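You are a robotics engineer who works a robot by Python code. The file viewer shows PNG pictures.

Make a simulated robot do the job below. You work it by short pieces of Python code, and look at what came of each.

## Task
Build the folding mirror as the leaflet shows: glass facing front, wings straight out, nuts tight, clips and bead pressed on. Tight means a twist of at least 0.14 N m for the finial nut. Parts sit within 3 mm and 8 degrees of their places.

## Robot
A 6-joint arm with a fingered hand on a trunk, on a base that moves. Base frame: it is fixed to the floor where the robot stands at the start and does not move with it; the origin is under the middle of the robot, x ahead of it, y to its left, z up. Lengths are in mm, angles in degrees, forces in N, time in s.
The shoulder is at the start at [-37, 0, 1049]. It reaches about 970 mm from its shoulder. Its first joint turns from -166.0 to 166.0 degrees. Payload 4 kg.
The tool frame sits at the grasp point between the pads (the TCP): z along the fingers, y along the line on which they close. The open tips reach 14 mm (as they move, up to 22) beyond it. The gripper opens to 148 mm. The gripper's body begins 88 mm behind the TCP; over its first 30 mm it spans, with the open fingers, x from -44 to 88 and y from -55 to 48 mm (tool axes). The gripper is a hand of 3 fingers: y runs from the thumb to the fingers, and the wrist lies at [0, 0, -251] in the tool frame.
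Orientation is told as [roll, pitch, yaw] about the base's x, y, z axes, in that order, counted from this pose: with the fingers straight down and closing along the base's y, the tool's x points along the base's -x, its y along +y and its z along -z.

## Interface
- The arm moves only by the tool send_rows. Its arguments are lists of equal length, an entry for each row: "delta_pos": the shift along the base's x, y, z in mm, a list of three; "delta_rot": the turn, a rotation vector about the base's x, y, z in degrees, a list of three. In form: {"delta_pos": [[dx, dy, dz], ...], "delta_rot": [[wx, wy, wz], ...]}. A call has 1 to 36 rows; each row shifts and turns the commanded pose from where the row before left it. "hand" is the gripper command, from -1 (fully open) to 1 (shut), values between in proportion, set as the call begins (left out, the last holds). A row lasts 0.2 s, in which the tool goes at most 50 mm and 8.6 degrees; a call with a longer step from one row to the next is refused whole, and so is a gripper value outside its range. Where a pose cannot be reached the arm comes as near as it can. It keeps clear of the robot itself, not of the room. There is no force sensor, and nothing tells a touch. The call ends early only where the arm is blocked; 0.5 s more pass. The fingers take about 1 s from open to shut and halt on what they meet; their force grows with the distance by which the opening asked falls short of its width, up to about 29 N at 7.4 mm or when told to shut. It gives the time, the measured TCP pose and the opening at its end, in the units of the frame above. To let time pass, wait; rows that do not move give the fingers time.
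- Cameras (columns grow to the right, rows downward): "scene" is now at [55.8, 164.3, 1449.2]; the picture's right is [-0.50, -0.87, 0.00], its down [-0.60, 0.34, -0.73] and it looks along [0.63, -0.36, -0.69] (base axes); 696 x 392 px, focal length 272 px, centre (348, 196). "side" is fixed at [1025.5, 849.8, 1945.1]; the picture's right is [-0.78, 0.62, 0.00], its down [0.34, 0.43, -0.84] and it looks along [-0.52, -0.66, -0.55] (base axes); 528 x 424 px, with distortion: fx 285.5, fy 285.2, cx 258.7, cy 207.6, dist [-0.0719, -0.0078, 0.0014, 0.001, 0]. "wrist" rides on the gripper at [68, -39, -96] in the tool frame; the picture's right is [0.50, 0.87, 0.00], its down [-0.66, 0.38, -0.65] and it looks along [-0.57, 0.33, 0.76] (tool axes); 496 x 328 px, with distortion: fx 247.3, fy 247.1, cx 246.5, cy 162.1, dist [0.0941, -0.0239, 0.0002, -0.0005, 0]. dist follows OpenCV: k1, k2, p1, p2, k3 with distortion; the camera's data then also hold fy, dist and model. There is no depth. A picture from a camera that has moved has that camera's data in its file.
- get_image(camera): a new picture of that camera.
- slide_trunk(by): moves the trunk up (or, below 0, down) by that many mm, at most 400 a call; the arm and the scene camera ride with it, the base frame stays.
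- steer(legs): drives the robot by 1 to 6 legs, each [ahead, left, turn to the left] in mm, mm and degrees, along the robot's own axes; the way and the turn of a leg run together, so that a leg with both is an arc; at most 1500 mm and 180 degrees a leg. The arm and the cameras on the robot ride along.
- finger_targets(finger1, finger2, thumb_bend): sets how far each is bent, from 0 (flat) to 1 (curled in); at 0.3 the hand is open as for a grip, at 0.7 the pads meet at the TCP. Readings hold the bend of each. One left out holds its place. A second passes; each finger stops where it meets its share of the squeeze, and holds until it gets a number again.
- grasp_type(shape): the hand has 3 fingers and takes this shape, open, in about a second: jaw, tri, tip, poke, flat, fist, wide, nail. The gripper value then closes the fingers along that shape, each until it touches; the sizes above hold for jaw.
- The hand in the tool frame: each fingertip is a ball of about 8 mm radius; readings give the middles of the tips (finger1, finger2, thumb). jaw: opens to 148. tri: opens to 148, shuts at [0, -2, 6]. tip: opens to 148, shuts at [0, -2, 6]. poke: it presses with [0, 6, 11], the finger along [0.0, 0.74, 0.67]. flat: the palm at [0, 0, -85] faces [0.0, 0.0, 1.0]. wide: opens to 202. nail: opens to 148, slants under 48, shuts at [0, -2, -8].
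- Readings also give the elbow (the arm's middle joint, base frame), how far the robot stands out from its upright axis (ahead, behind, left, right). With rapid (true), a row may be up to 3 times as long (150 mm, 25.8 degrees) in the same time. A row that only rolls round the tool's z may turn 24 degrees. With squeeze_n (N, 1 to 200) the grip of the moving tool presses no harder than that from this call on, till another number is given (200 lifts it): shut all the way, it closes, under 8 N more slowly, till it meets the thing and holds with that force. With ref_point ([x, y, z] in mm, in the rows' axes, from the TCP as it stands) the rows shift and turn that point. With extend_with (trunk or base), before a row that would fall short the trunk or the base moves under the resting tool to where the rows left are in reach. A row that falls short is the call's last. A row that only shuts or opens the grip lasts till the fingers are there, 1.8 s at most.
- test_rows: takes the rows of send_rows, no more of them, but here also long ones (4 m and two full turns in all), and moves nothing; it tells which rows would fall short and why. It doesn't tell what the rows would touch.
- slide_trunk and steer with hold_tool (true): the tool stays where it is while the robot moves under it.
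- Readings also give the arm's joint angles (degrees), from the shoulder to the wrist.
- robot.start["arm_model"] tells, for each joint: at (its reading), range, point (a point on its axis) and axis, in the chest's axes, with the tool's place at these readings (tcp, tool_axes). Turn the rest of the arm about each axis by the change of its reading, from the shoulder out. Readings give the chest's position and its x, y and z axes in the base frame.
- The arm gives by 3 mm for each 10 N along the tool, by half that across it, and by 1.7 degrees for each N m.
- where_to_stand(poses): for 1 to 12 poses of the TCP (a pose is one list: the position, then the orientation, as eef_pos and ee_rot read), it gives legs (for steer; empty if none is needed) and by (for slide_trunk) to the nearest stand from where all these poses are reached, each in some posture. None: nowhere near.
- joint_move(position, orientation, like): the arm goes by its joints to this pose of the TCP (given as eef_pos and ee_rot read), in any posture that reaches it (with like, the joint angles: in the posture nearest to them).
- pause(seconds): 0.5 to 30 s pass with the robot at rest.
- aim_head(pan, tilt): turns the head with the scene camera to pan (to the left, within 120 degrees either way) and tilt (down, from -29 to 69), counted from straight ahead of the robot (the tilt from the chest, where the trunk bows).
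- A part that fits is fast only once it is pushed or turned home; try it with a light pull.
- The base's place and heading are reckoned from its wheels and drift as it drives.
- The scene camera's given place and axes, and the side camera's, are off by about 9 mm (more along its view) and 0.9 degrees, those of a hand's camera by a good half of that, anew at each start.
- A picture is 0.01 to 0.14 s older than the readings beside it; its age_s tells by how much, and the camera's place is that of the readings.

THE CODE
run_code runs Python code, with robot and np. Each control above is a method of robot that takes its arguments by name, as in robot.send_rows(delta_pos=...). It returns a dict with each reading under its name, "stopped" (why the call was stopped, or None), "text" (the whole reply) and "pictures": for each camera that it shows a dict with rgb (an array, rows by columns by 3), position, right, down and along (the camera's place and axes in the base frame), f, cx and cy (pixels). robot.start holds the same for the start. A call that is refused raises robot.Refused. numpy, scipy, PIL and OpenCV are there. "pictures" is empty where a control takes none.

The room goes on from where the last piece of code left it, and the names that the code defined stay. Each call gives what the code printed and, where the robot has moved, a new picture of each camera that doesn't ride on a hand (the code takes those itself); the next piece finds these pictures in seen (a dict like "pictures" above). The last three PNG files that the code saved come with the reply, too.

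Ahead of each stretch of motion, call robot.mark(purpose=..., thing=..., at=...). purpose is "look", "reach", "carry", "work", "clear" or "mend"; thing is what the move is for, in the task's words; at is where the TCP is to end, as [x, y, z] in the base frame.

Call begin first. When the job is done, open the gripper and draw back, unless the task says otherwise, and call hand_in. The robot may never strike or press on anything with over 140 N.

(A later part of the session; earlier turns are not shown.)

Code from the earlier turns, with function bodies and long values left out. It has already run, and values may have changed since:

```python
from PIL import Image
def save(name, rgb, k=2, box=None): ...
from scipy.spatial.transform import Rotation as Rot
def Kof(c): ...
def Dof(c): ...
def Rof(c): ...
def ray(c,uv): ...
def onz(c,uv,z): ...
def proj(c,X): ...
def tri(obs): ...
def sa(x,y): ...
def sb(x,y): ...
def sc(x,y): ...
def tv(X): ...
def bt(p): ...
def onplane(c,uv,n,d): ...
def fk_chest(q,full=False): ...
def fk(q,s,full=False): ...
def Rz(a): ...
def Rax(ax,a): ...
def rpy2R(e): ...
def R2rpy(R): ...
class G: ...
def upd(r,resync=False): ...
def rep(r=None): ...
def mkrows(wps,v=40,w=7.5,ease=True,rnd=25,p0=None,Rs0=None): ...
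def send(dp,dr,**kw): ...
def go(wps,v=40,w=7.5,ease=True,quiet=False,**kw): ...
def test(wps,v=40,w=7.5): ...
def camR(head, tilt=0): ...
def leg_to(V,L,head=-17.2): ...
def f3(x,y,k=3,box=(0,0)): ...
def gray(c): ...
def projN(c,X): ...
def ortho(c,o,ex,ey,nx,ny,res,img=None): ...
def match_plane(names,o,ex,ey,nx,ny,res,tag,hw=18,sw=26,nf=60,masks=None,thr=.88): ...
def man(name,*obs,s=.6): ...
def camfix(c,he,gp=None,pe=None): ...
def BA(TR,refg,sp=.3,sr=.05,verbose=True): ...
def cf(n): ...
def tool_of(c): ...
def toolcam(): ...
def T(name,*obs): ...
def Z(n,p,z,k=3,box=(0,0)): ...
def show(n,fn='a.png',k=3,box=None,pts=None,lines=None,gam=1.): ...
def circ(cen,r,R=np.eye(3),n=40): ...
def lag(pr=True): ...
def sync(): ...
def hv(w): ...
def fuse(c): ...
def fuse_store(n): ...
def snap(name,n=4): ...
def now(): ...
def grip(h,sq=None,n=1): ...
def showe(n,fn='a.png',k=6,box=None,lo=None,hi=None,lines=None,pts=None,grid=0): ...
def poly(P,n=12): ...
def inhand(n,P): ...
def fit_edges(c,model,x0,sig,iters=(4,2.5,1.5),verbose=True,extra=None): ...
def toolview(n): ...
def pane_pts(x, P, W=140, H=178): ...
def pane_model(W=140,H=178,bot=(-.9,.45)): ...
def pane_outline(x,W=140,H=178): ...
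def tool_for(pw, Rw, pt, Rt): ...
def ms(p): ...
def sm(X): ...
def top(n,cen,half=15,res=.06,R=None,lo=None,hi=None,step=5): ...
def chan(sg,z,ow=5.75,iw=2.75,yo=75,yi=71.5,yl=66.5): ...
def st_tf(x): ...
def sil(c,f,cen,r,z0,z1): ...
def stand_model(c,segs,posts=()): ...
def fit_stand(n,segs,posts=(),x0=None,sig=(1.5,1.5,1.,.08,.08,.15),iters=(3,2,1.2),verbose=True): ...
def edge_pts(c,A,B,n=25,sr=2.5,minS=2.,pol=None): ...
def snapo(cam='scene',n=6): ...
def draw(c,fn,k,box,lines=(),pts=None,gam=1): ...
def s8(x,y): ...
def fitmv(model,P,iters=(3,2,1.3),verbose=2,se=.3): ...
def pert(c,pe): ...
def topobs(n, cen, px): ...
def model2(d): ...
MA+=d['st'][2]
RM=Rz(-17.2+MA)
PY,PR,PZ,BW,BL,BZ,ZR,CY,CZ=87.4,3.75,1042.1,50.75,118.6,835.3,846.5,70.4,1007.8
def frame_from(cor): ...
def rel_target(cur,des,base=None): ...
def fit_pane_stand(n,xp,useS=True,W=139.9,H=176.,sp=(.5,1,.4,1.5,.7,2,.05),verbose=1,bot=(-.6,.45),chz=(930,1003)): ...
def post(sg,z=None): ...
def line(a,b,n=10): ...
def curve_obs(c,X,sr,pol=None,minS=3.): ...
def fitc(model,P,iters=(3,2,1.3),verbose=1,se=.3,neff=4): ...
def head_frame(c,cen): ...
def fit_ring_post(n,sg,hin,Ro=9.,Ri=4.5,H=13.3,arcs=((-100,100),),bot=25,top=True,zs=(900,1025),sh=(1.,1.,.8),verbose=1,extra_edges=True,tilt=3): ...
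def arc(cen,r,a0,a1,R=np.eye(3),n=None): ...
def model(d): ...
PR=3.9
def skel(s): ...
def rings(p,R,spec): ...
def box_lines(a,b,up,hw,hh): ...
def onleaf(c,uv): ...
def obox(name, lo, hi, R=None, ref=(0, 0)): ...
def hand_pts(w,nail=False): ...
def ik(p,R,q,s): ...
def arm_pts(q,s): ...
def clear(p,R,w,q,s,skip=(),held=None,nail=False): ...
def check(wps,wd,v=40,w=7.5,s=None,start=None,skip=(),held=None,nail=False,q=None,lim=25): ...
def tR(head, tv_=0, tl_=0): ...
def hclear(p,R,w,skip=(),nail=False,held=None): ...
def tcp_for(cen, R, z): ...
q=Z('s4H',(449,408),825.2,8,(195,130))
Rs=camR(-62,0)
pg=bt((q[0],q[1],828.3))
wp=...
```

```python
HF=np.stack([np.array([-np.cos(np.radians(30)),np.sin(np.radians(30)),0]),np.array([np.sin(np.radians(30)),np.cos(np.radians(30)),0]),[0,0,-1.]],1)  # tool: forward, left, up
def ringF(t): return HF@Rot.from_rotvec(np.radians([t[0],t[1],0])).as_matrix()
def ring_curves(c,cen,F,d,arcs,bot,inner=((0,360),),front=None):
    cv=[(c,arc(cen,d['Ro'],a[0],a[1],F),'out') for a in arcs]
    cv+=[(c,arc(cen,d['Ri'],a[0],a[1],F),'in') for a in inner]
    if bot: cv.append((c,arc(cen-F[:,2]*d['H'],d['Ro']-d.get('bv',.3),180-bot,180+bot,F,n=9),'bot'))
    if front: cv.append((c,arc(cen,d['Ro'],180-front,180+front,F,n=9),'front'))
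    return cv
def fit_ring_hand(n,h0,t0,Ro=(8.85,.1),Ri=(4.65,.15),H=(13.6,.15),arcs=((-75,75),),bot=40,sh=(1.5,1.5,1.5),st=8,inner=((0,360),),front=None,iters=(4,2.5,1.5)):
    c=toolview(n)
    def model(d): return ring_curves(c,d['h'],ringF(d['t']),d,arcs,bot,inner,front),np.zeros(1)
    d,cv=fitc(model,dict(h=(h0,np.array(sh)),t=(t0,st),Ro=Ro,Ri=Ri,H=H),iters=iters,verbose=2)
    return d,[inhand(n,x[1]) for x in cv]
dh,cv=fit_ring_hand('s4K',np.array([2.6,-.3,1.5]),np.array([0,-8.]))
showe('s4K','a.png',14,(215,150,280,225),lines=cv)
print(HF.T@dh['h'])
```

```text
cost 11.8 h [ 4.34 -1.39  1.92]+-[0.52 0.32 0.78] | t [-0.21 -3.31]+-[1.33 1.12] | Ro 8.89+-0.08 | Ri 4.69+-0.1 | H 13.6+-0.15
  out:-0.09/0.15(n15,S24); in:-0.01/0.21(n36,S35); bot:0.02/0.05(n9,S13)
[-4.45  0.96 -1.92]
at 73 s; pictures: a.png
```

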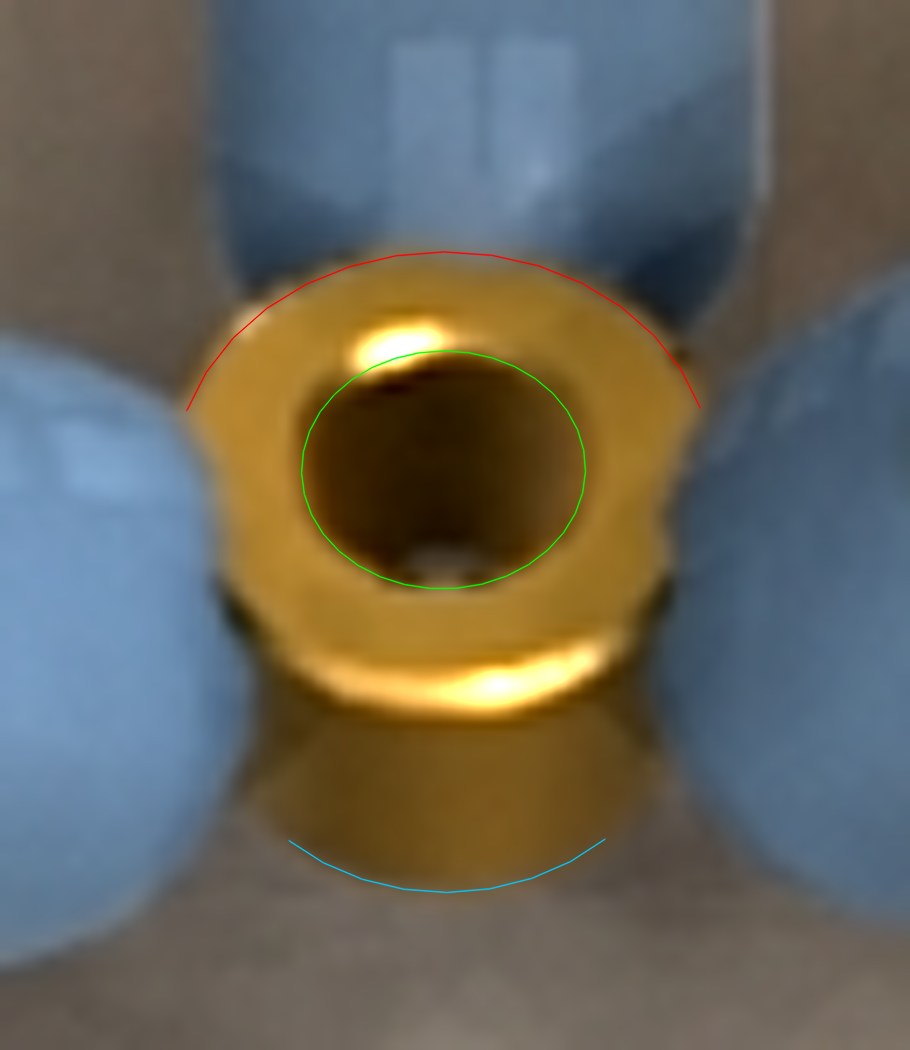

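```python
def hover_pose(sg,dh,head,gap,H=None):
    F=ringF(dh['t']); b=dh['h']-F[:,2]*(dh['H'] if H is None else H); Rw=Rz(-17.2+head)
    R=Rw@F.T; return post(sg)+[0,0,gap]-R@b,R
ph,Rh=hover_pose(1,dh,MA,18)
wp=[(bt((866,-252,900)),None,28),(bt((860,-248,1000)),None,38),(bt((790,-215,1070)),camR(-45,0),45),(bt((620,-90,1100)),camR(-15,0),48),(ph+bt((6,-6,17)),Rh,40),(ph,None,14)]
go(wp); lag()
c=snap('s4L',6)
d,off,cv=fit_ring_post('s4L',1,dh['h'],Ro=8.8,Ri=4.65,H=13.6,sh=(.5,.5,.6),arcs=((-75,75),),bot=35,verbose=2)
showe('s4L','a.png',12,(212,150,282,260),lines=cv)
```

```text
t 76.7 stop None | tcp [ 553.33  -19.55 1076.3 ] cmd [ 554.13  -20.   1075.36] rot [-1.5, 3.1, -51.5] w 14.2 q [-0.2, -4.6, 0.0, 133.4, 0.6, 49.9, -56.2]
true [ 553.4   -19.51 1076.64] lag [-0.72  0.49  1.28] rot lag [ 0.05  0.12 -0.08]
cost 47.3 h [ 3.97 -1.06  1.24]+-[0.29 0.19 0.42] | t [0.19 2.91]+-[1.33 1.31] | Ro 8.83+-0.08 | Ri 4.69+-0.13 | H 13.78+-0.33 | s [0.47 1.97 0.07]+-[0.27 0.09 0.56]
  out:-0.07/0.19(n15,S155); in:-0.01/0.37(n36,S194); bot:0.00/0.09(n7,S131); ptop:0.44/0.98(n12,S63); sil:-0.54/0.66(n25,S20); sil:-0.01/0.07(n25,S38); bb:-0.09/0.09(n8,S41); bs:0.45/0.45(n15,S57)
ring bottom - post top (stand axes) [-1.4  -1.39 19.72]
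at 77 s; pictures: scene, side, a.png
```

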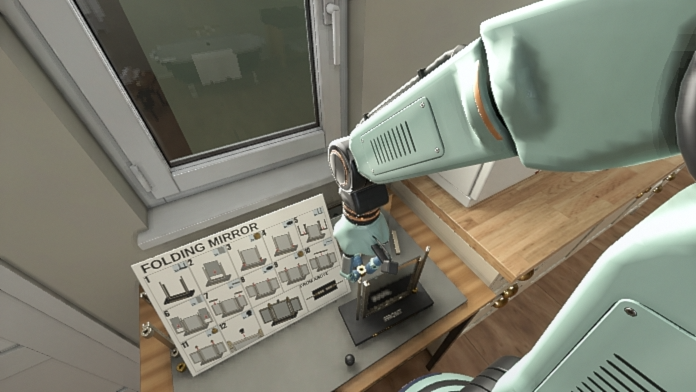

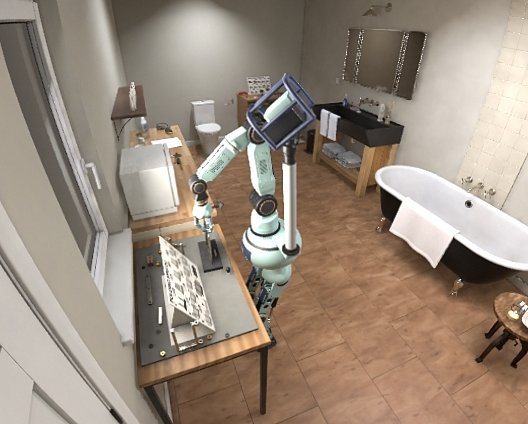

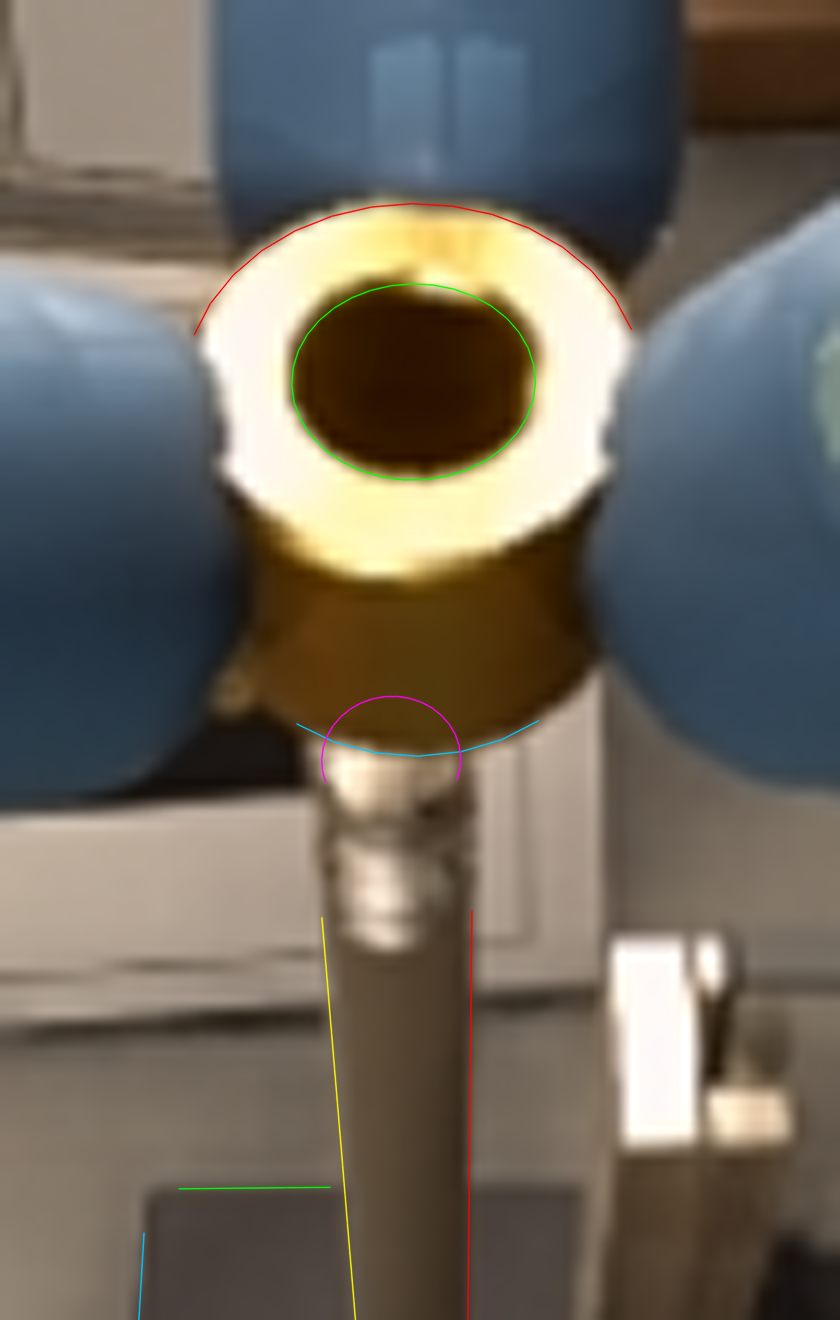

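```python
MC=ms((0,1.25,0)); PY=88.0; CY=70.9
def stand_curves(c,sg,s,top=True,zs=(900,1015),chan_=True,base=True):
    o=RM@s; f=lambda P: ms(P)+o; Hf=head_frame(c,post(sg)); cv=[]
    if top: cv.append((c,arc(post(sg)+o,3.3,*(top if isinstance(top,tuple) else(-110,110)),Hf),'ptop'))
    if zs:
        for a,b in sil(c,f,(0,sg*PY),PR,*zs): cv.append((c,line(a,b,25),'sil'))
    if base:
        cv.append((c,line(f((BW,sg*98,BZ)),f((BW,sg*115,BZ)),8),'bb'))
    if chan_:
        cv.append((c,line(f((-5.9,sg*71.6,CZ)),f((-5.9,sg*74.2,CZ)),4),'chf')); cv.append((c,line(f((5.9,sg*71.6,CZ)),f((5.9,sg*74.2,CZ)),4),'chb'))
    return cv
def fit_rp(n,sg,dh,arcs=((-75,75),),bot=30,sh=(.3,.3,.4),st=2,inner=((0,360),),front=None,verbose=2,**kw):
    c=cf(n); pT,RT=tool_of(n)
    def model(d):
        F=RT@ringF(d['t']); cen=pT+RT@d['h']; e=dict(dh); e.update(d)
        cv=ring_curves(c,cen,F,e,arcs,bot,inner,front)+stand_curves(c,sg,d['s'],**kw)
        G.bc=cen-F[:,2]*dh['H']; G.F=F
        return cv,np.zeros(1)
    d,cv=fitc(model,dict(h=(dh['h'],np.array(sh)),t=(dh['t'],st),s=(np.zeros(3),np.array([.9,.9,.6]))),verbose=verbose)
    off=(G.bc-post(sg))@RM-d['s']; print('OFF',off,'axis lean',np.degrees(G.F[:,2]@RM)[:2])
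    return d,off,[x[1] for x in cv]
dh.update(h=d['h'],Ro=8.8)
go([(G.p-RM@np.array([off[0],off[1],off[2]-3]),None)],v=6,ease=False); lag()
c=snap('s4M',6)
d,off,cv=fit_rp('s4M',1,dh,top=False)
showe('s4M','a.png',12,(212,150,282,260),lines=cv)
```

```text
t 77.8 stop None | tcp [ 555.83  -19.19 1059.4 ] cmd [ 555.63  -18.71 1058.65] rot [-1.4, 3.2, -51.5] w 14.2 q [-0.4, -2.4, 0.0, 134.5, 0.7, 46.7, -56.1]
true [ 555.81  -18.64 1059.52] lag [0.18 0.07 0.87] rot lag [ 0.17  0.14 -0.15]
cost 46.5 h [ 4.04 -1.15  1.08]+-[0.18 0.13 0.27] | t [-0.34  0.07]+-[1.3  0.86] | s [ 1.21 -0.1  -0.32]+-[0.24 0.11 0.56]
  out:-0.17/0.24(n15,S182); in:-0.06/0.32(n36,S194); bot:-0.19/0.19(n9,S98); sil:-0.55/0.68(n25,S25); sil:0.05/0.06(n25,S31); bb:-0.60/0.60(n8,S43); chf:-0.19/0.19(n4,S161); chb:0.32/0.32(n4,S146)
OFF [-0.05 -0.19  3.34] axis lean [ 3.52 -0.03]
at 78 s; pictures: scene, side, a.png
```

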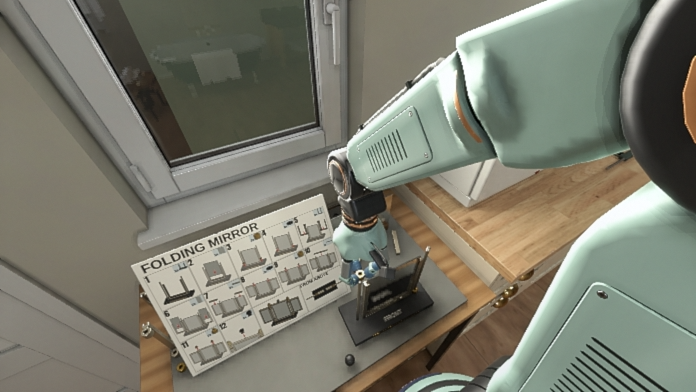

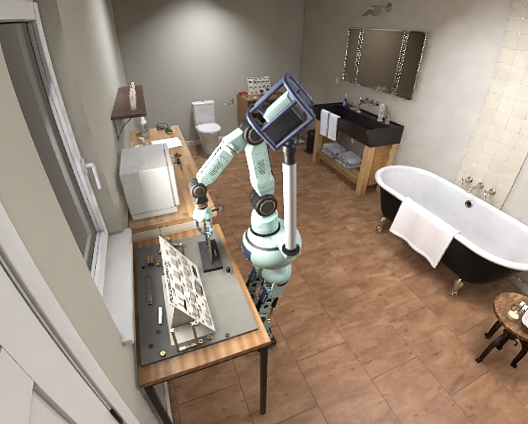

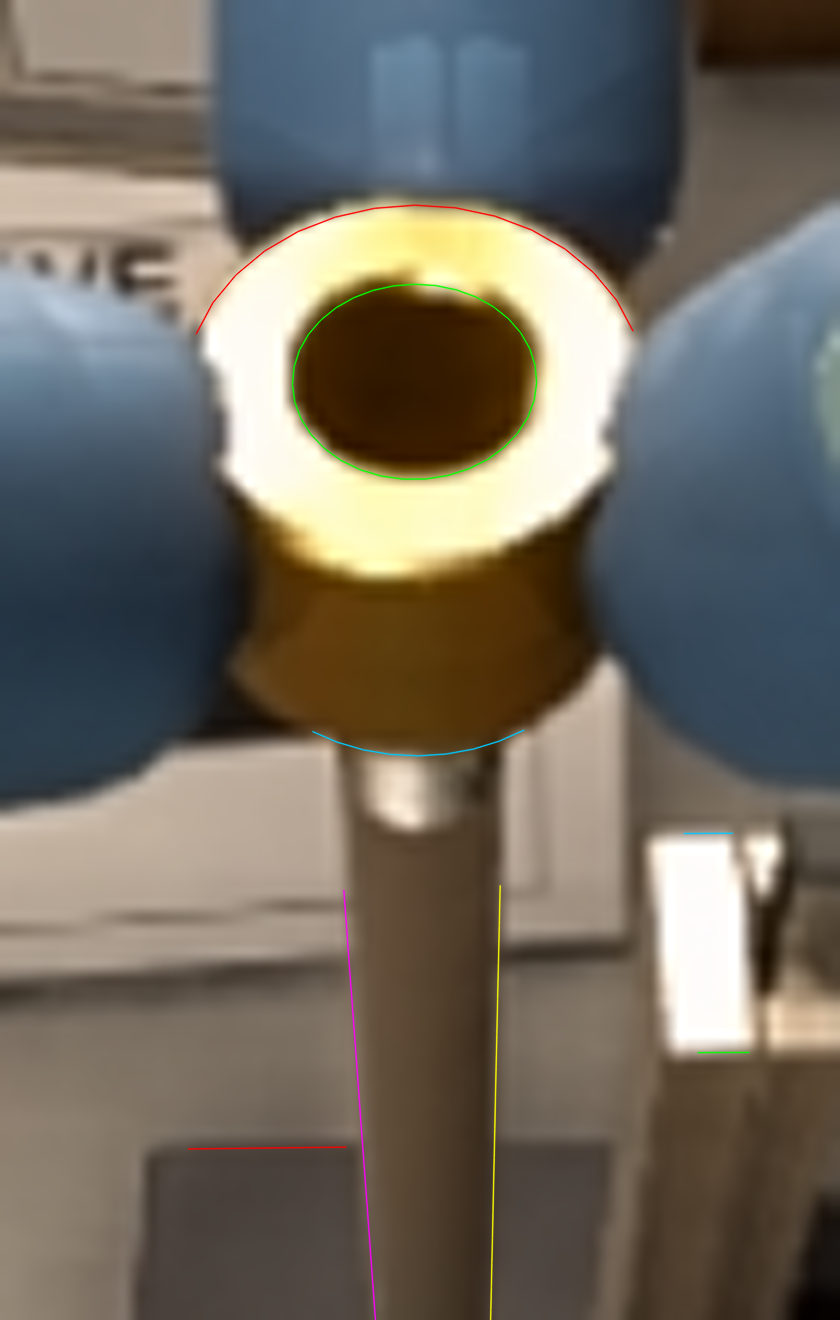

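```python
def about(pivot,Q,shift,base=None):
    p,R=base or (G.p,G.R); pt,_=now(); piv=pivot-pt+p
    return piv+Q@(p-piv)+shift,Q@R
Q=Rax(RM[:,1],-2.)
p1,R1=about(G.bc,Q,RM@np.array([-off[0],-off[1],-8.]))
go([(p1,R1)],v=2.2,ease=False); lag()
c=snap('s4N',6)
d2,off2,cv=fit_rp('s4N',1,dh,top=False,sh=(.6,.6,1.5),zs=(900,1008),verbose=1)
showe('s4N','a.png',10,(212,150,282,260))
```

```text
t 78.8 stop None | tcp [ 553.66  -17.25 1049.7 ] cmd [ 555.19  -18.49 1050.81] rot [-0.3, 1.5, -51.4] w 14.3 q [-0.6, -2.6, 0.0, 136.8, 0.7, 42.6, -55.9]
true [ 553.73  -17.47 1049.81] lag [-1.46  1.02 -1.  ] rot lag [ 0.28  0.14 -0.08]
cost 36.3 h [ 4.15 -1.21  0.81]+-[0.3  0.19 0.44] | t [ 0.23 -0.34]+-[1.24 0.88] | s [-0.58  0.33 -0.67]+-[0.26 0.11 0.54]
OFF [ 0.07  0.55 -5.91] axis lean [ 1.13 -0.71]
at 79 s; pictures: scene, side, a.png
```

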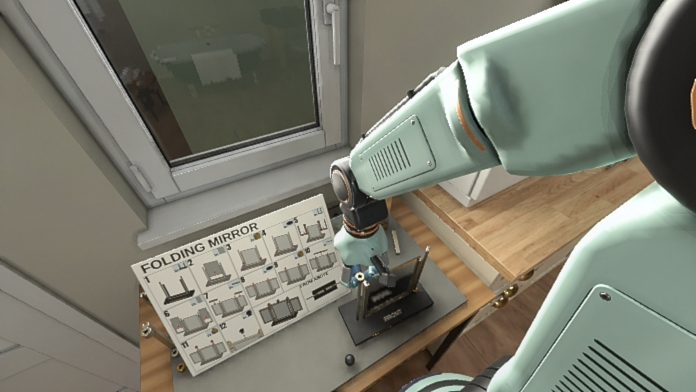

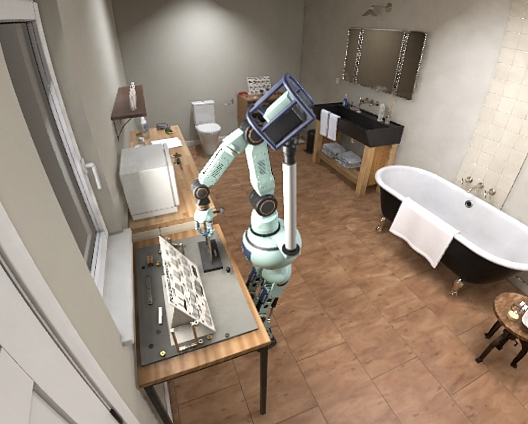

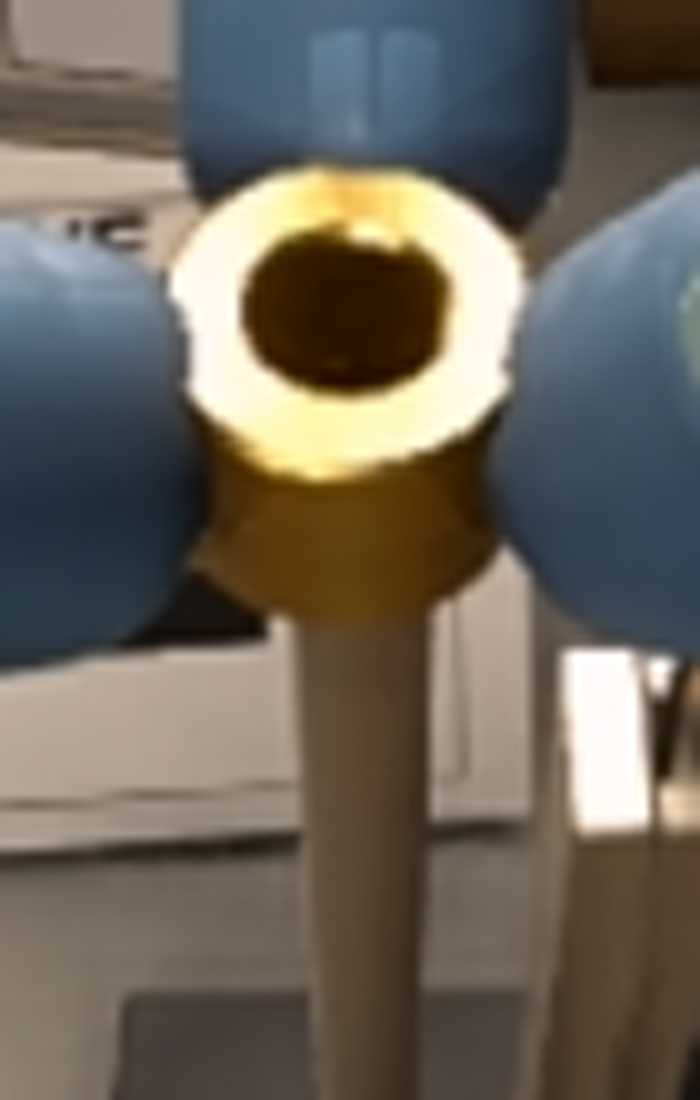

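```python
go([(G.p+RM@np.array([0,-.4,-8.]),None,4)],ease=False,quiet=True)
robot.mark(purpose='clear',thing='spacer',at=(G.p+[0,0,45]).tolist())
grip(hv(34))
c=snap('s4O'); show('s4O','a.png',k=2)
sync()
robot.mark(purpose='reach',thing='washer',at=bt((596,407,813)).tolist())
go([(G.p+[0,0,35],None,25),(bt((552,60,1085)),camR(5,0),45)],quiet=True)
r=upd(robot.grasp_type(shape='nail')); print(r['text'])
wp=[(bt((560,250,1010)),camR(20,0),48),(bt((588,402,900)),camR(30,0),45),(bt((591,404,862)),None,25)]
check(wp,60)
go(wp,hand=hv(30)); lag(); print(G.s['fingertips'],G.s['bend'])
c=snap('w1A'); show('w1A','b.png',gam=.9)
```

```text
t 80.8 stop None | tcp [ 555.48  -18.05 1041.9 ] cmd [ 555.16  -18.89 1042.81] rot [-0.3, 1.5, -51.4] w 35.0 q [-0.6, -1.6, 0.0, 137.3, 0.7, 41.0, -56.0]
[[22.0, 13.1, 5.0], [-20.9, 13.0, 5.8], [-0.2, -24.7, 6.3]] [0.61, 0.61, 0.61]
true [ 554.97  -17.63 1041.79] lag [-0.18  1.26 -1.02] rot lag [ 0.25  0.09 -0.06]
t: 83.3
eef_pos: [545.4, -106.6, 1088.5]
ee_rot: [0.0, -0.1, -42.0]
gripper_width: 139.6
shape: nail
bend: [0.31, 0.31, 0.32]
fingertips: [[68.8, 39.6, 6.1], [-71.1, 39.4, 5.9], [0.0, -80.4, 6.7]]
joint angles: [-16.3, -6.7, 0.0, 133.5, -1.9, 48.5, -47.9]
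elbow: [260.7, -107.7, 1538.6]
trunk travel left (down, up): [-310.0, 7.0]
robot x, y, heading: [246.5, -100.0, -17.6]
stands out: [378.0, 260.0, 361.0, 260.0]
chest position: [207.5, -86.7, 1166.1]
chest axes: [[0.9507, -0.2994, -0.0809], [0.3004, 0.9538, 0.0], [0.0772, -0.0243, 0.9967]]
head pan, tilt: [-29.9, 43.5]
   
   q end [-52.  48.   0.  94.  -6.  35. -34.]
t 86.3 stop None | tcp [591.58 405.05 863.7 ] cmd [591. 404. 862.] rot [-0.1, -0.1, -17.1] w 30.7 q [-51.7, 47.4, 0.0, 94.2, -6.5, 35.7, -33.5]
true [591.6  404.56 863.83] lag [0.6  0.56 1.83] rot lag [-0.14 -0.13 -0.05]
[[19.9, 12.1, -8.2], [-20.8, 12.3, -8.0], [-0.5, -22.7, -7.6]] [0.67, 0.67, 0.55]
at 86 s; pictures: scene, side, a.png, b.png
```

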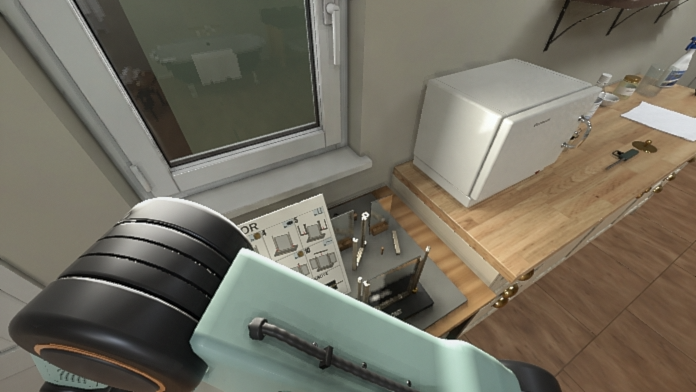

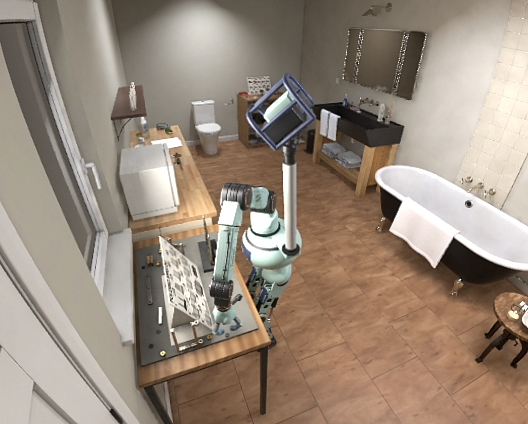

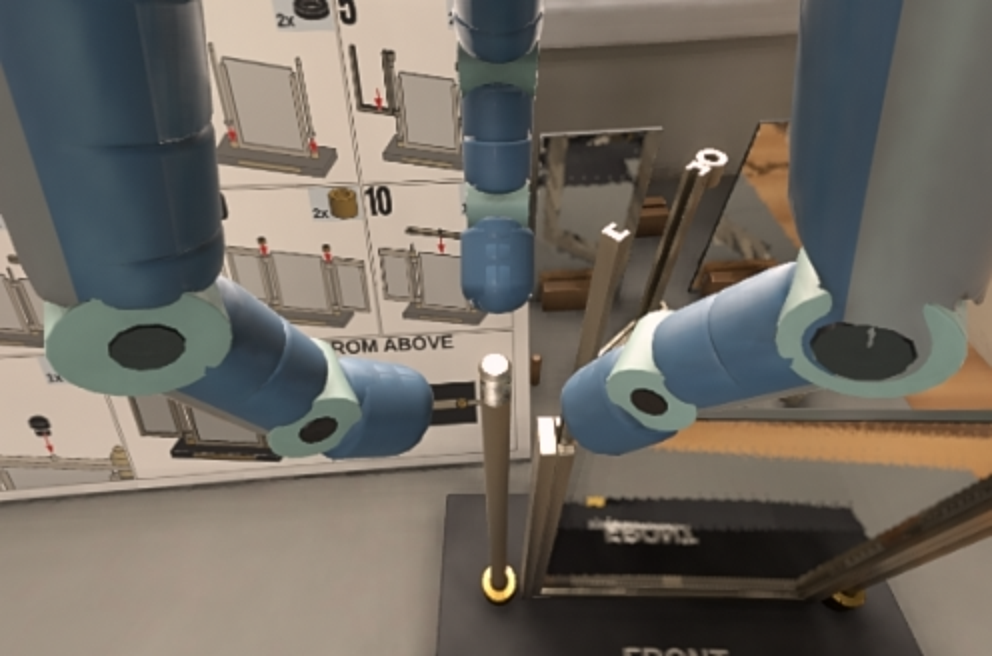

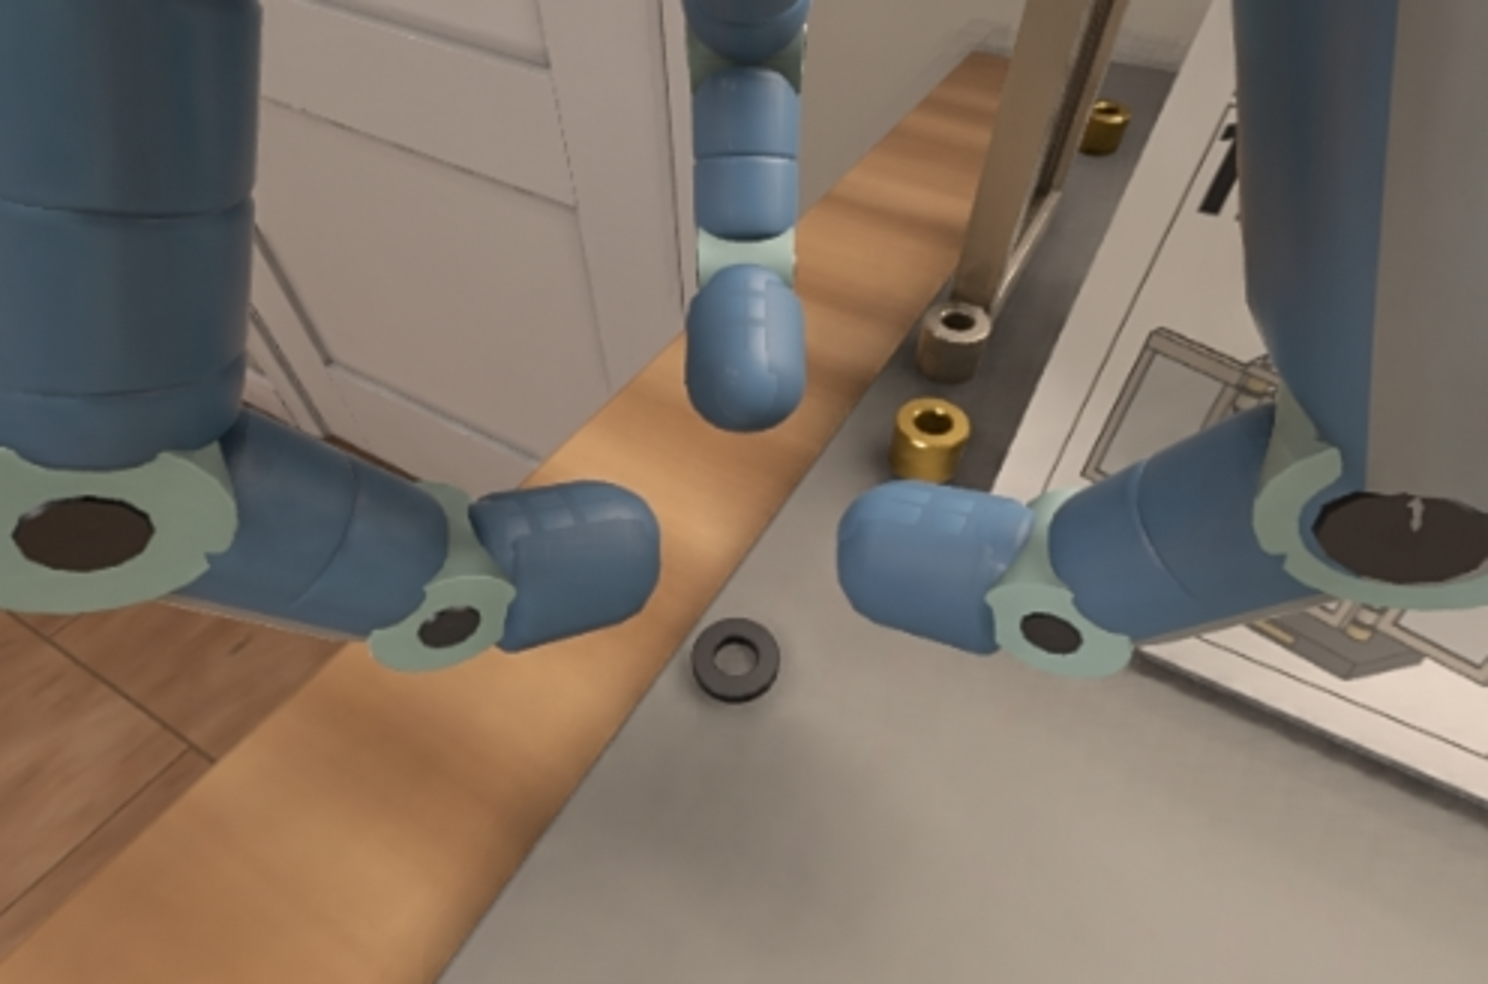

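```python
def fit_flat(ns,c0,Ro=(9.,.6),Ri=(4.7,.5),H=(3.,.8),sc=(2,2,.8),arcs=((-95,95),),bot=70,iters=(3,2,1.3),verbose=2):
    def model(d):
        cv=[]
        for n in ns:
            c=pert(cf(n),np.r_[0,0,0,d[n]]) if len(ns)>1 else cf(n); e=dict(d); e['bv']=0.
            cv+=ring_curves(c,d['c'],head_frame(c,d['c']),e,arcs,bot,((95,265),))
        return cv,np.zeros(1)
    P=dict(c=(c0,np.array(sc)),Ro=Ro,Ri=Ri,H=H)
    if len(ns)>1: P.update({n:(np.zeros(3),.4) for n in ns})
    d,cv=fitc(model,P,iters=iters,verbose=verbose); print(tv(d['c'])); return d,[x[1] for x in cv]
d,cv=fit_flat(['spA','w1A'],bt(Z('w1A',(736,656),814.5)),sc=(2,2,1.5))
showe('w1A','a.png',20,(222,198,272,242),lines=cv[3:])
print('sp2',Z('w1A',(932,421),825.2),'wing ring',Z('w1A',(957,322),825.2),'sp3',Z('w1A',(1107,110),825.2))
print('mat edge',Z('w1A',(640,698),811.5),Z('w1A',(810,468),811.5))
```

```text
cost 16.8 c [686.73 213.49 816.34]+-[0.71 0.3  0.97] | Ro 9.07+-0.13 | Ri 4.38+-0.15 | H 2.66+-0.48 | spA [-0.01  0.52 -0.07]+-[0.36 0.32 0.37] | w1A [ 0.04 -0.5  -0.06]+-[0.35 0.32 0.38]
  out:0.06/0.10(n19,S67); in:-0.08/0.34(n12,S22); bot:0.06/0.07(n9,S106); out:-0.01/0.08(n19,S73); in:0.06/0.14(n17,S35); bot:-0.01/0.05(n9,S85)
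[592.89 407.02 816.34]
sp2 [669.6  395.63 825.2 ] wing ring [711.49 404.25 825.2 ] sp3 [868.64 401.02 825.2 ]
mat edge [577.04 420.84 811.5 ] [651.93 419.65 811.5 ]
at 86 s; pictures: a.png
```

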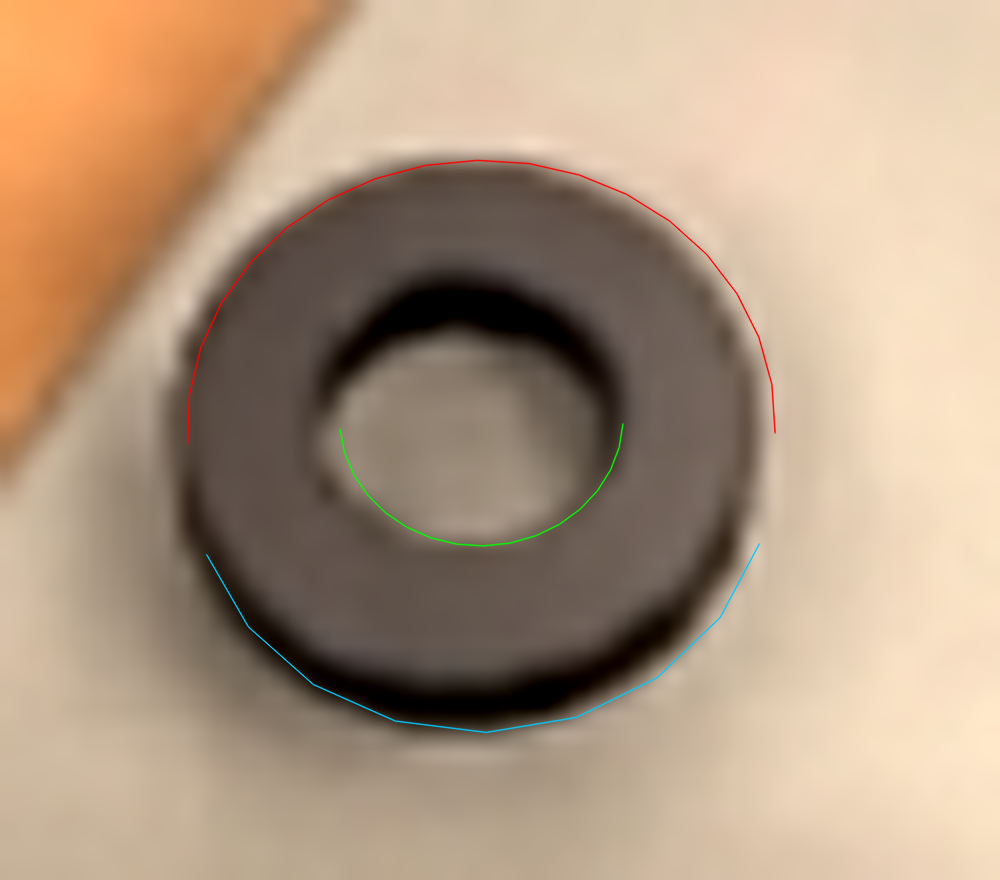

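```python
sync()
go([(bt((593.2,407.4,832)),camR(30,0),18),(bt((593.2,407.4,819)),None,8)],ease=False); lag()
c=snap('w1B'); pT,RT=tool_of('w1B')
d,cv=fit_flat(['w1B'],bt((593.2,407.4,815.6)),Ro=(9.05,.06),H=(3,.2),sc=(2,2,1),arcs=((-70,70),),bot=35)
print('in tool',HF.T@(RT.T@(d['c']-pT)))
showe('w1B','a.png',8,(185,125,310,235),lines=cv)
```

```text
true [591.6  404.56 863.83] lag [0.6  0.56 1.83] rot lag [-0.14 -0.13 -0.05]
t 87.5 stop None | tcp [592.2  406.08 818.1 ] cmd [593.2 407.4 819. ] rot [-0.1, -0.1, -17.1] w 30.5 q [-51.5, 52.9, 0.0, 92.3, -7.1, 32.1, -32.9]
true [592.38 406.44 818.28] lag [-0.82 -0.96 -0.72] rot lag [-0.11 -0.11 -0.14]
cost 4.2 c [687.24 213.8  815.61]+-[0.54 0.15 0.67] | Ro 9.05+-0.05 | Ri 4.51+-0.12 | H 3.02+-0.18
  out:0.03/0.10(n14,S60); in:0.05/0.13(n16,S31); bot:-0.04/0.06(n9,S62)
[593.28 407.46 815.61]
in tool [ 1.29  0.44 -2.67]
at 88 s; pictures: scene, side, a.png
```

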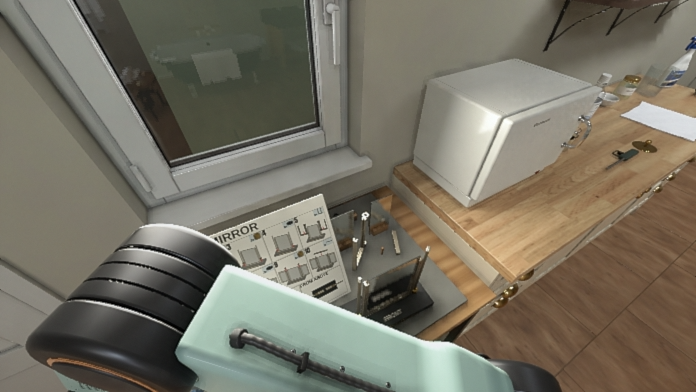

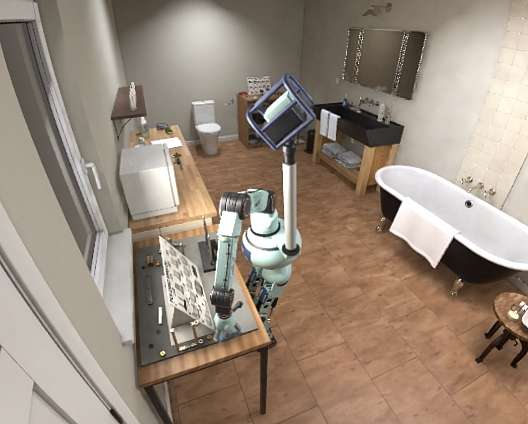

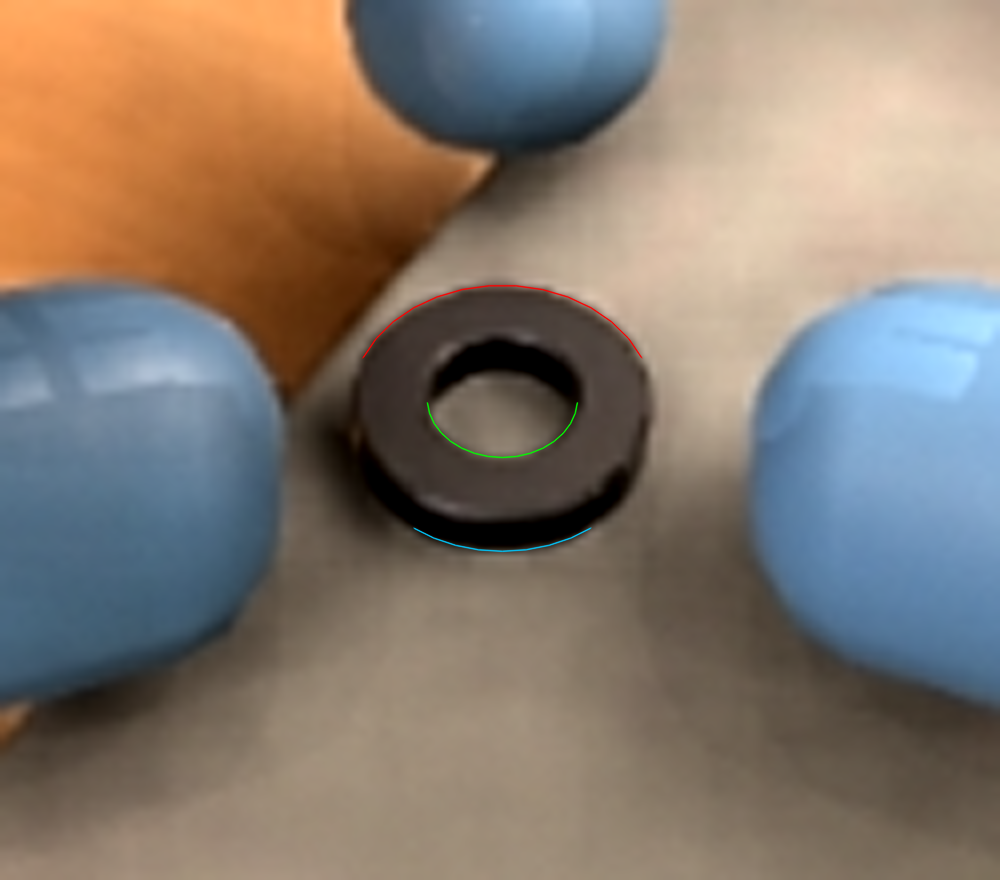

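```python
def washer_in_tool(n,h0,arcs=((-70,70),),bot=35,sc=(2,2,2),t=np.zeros(2),st=.3,Ro=(9.05,.05),verbose=0,iters=(3,2,1.3),inner=((95,265),)):
    c=toolview(n)
    def model(d):
        e=dict(d,bv=0.,H=3.,Ri=4.5); return ring_curves(c,HF@d['h'],ringF(d['t']),e,arcs,bot,inner),np.zeros(1)
    d,cv=fitc(model,dict(h=(h0,np.array(sc)),t=(t,st),Ro=Ro),iters=iters,verbose=verbose); print('washer top in tool (fwd,left,up)',d['h'],'tilt',d['t']); return d,[inhand(n,x[1]) for x in cv]
send([bt((.9,1.,-2)),bt((0,0,-2)),bt((0,0,-1.5))],[[0,0,0]]*3); rep(); lag(); print(G.s['fingertips'])
c=snap('w1C'); d,cv=washer_in_tool('w1C',np.array([0,0,2.]),sc=(1,1,3))
showe('w1C','a.png',8,(185,125,310,235),lines=cv)
```

```text
t 88.6 stop None | tcp [593.47 406.05 812.2 ] cmd [594.1 408.4 813.5] rot [-0.1, -0.1, -17.1] w 30.5 q [-51.3, 53.6, 0.0, 91.8, -7.2, 31.9, -33.1]
true [593.49 406.14 812.81] lag [-0.61 -2.26 -0.69] rot lag [-0.1  -0.07 -0.12]
[[19.9, 12.1, -8.2], [-20.8, 12.3, -8.0], [-0.5, -22.7, -7.6]]
washer top in tool (fwd,left,up) [-0.1   1.12  2.3 ] tilt [0.02 0.  ]
at 89 s; pictures: scene, side, a.png
```

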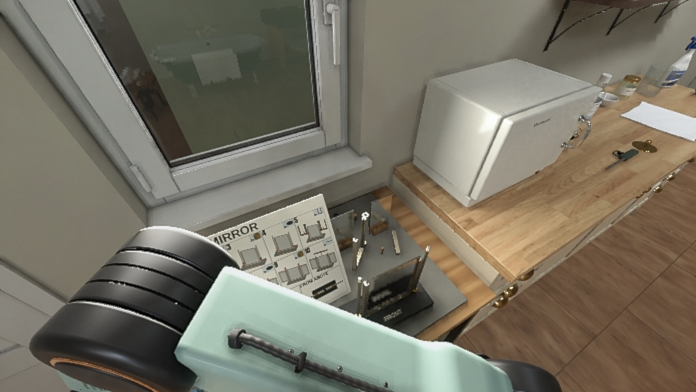

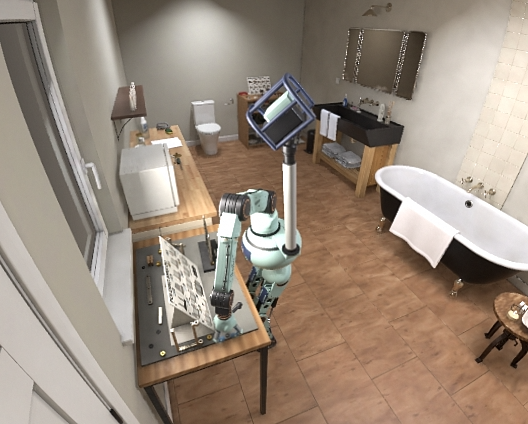

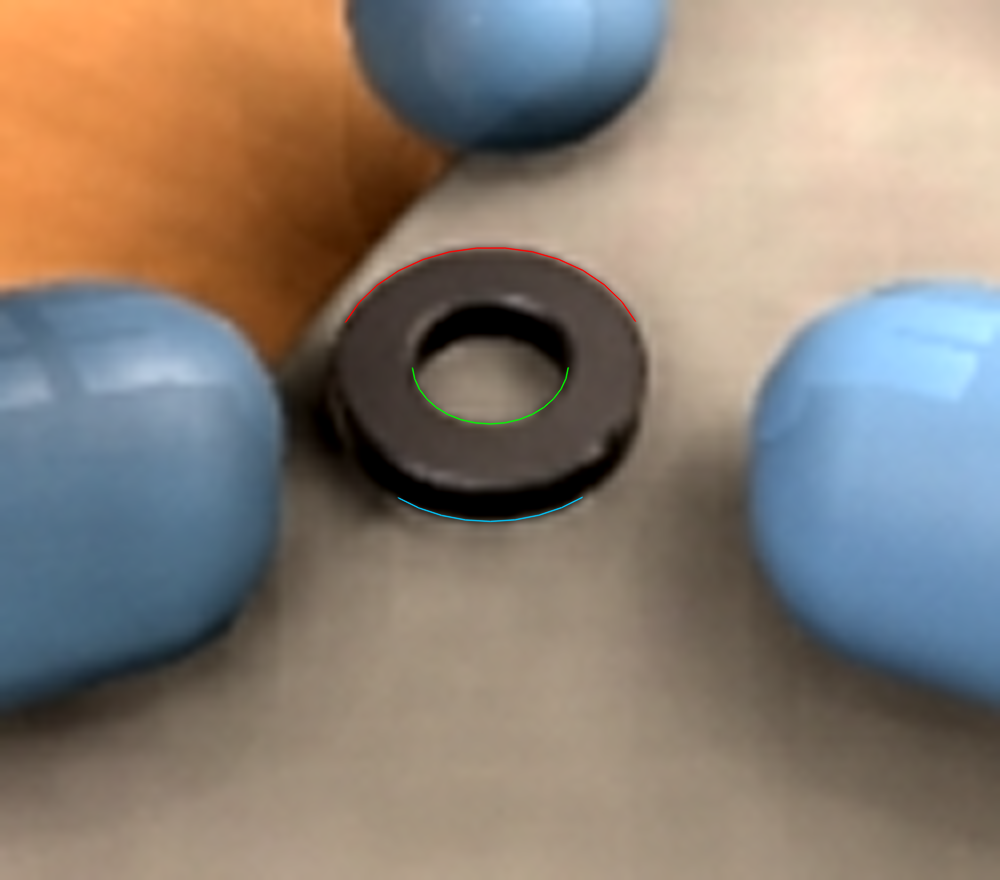

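```python
send([bt((-.3,.7,-1)),bt((0,0,-1))],[[0,0,0]]*2); rep(); lag(); print(G.s['fingertips'])
c=snap('w1D'); d,cv=washer_in_tool('w1D',np.array([0,.5,3.5]),sc=(1,1,3))
```

```text
t 89.4 stop None | tcp [592.95 407.04 811.5 ] cmd [593.8 409.1 811.5] rot [-0.1, -0.1, -17.1] w 30.5 q [-51.4, 53.8, 0.0, 91.7, -7.1, 31.8, -33.0]
true [592.95 407.24 811.78] lag [-0.85 -1.86  0.28] rot lag [-0.04 -0.08 -0.09]
[[19.2, 10.7, -7.8], [-20.8, 12.3, -8.0], [-0.5, -22.7, -7.6]]
washer top in tool (fwd,left,up) [-0.07 -0.11  3.88] tilt [0.03 0.02]
at 89 s; pictures: scene, side
```

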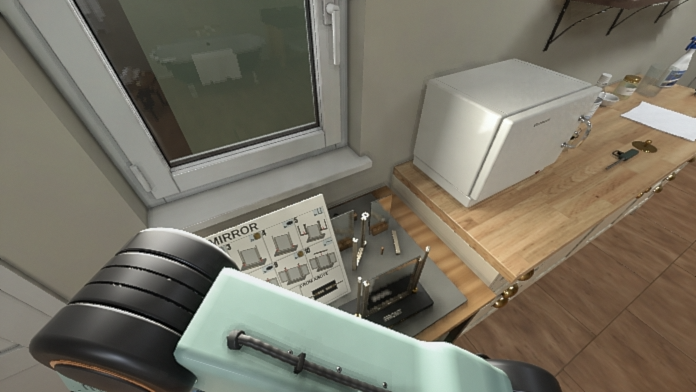

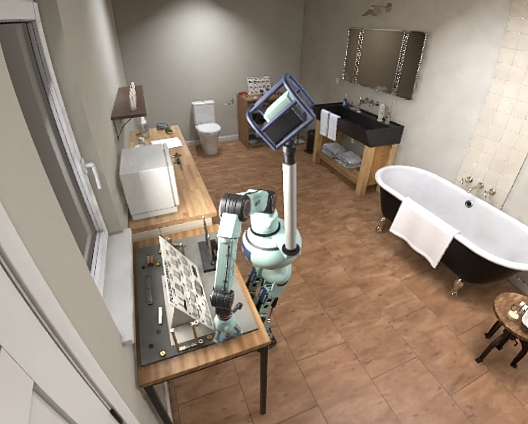

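```python
send([bt((0,0,-1))],[[0,0,0]]); rep(); lag(); print(G.s['fingertips'])
c=snap('w1E'); d,cv=washer_in_tool('w1E',np.array([0,0,4.]),sc=(1,1,3))
Image.fromarray(np.hstack([showe(n,None,6,(165,110,330,235),20,200) for n in('w1C','w1E')])).save('a.png')
```

```text
t 89.8 stop None | tcp [593.05 407.07 811.  ] cmd [593.8 409.1 810.5] rot [0.0, -0.2, -17.1] w 31.2 q [-51.4, 53.9, 0.0, 91.6, -7.2, 31.7, -32.9]
true [593.06 407.3  811.34] lag [-0.74 -1.8   0.84] rot lag [ 0.01 -0.15 -0.09]
[[20.6, 10.5, -9.6], [-20.2, 12.0, -9.4], [0.4, -23.2, -8.9]]
washer top in tool (fwd,left,up) [-0.27 -0.11  4.38] tilt [ 0.05 -0.  ]
at 90 s; pictures: scene, side, a.png
```

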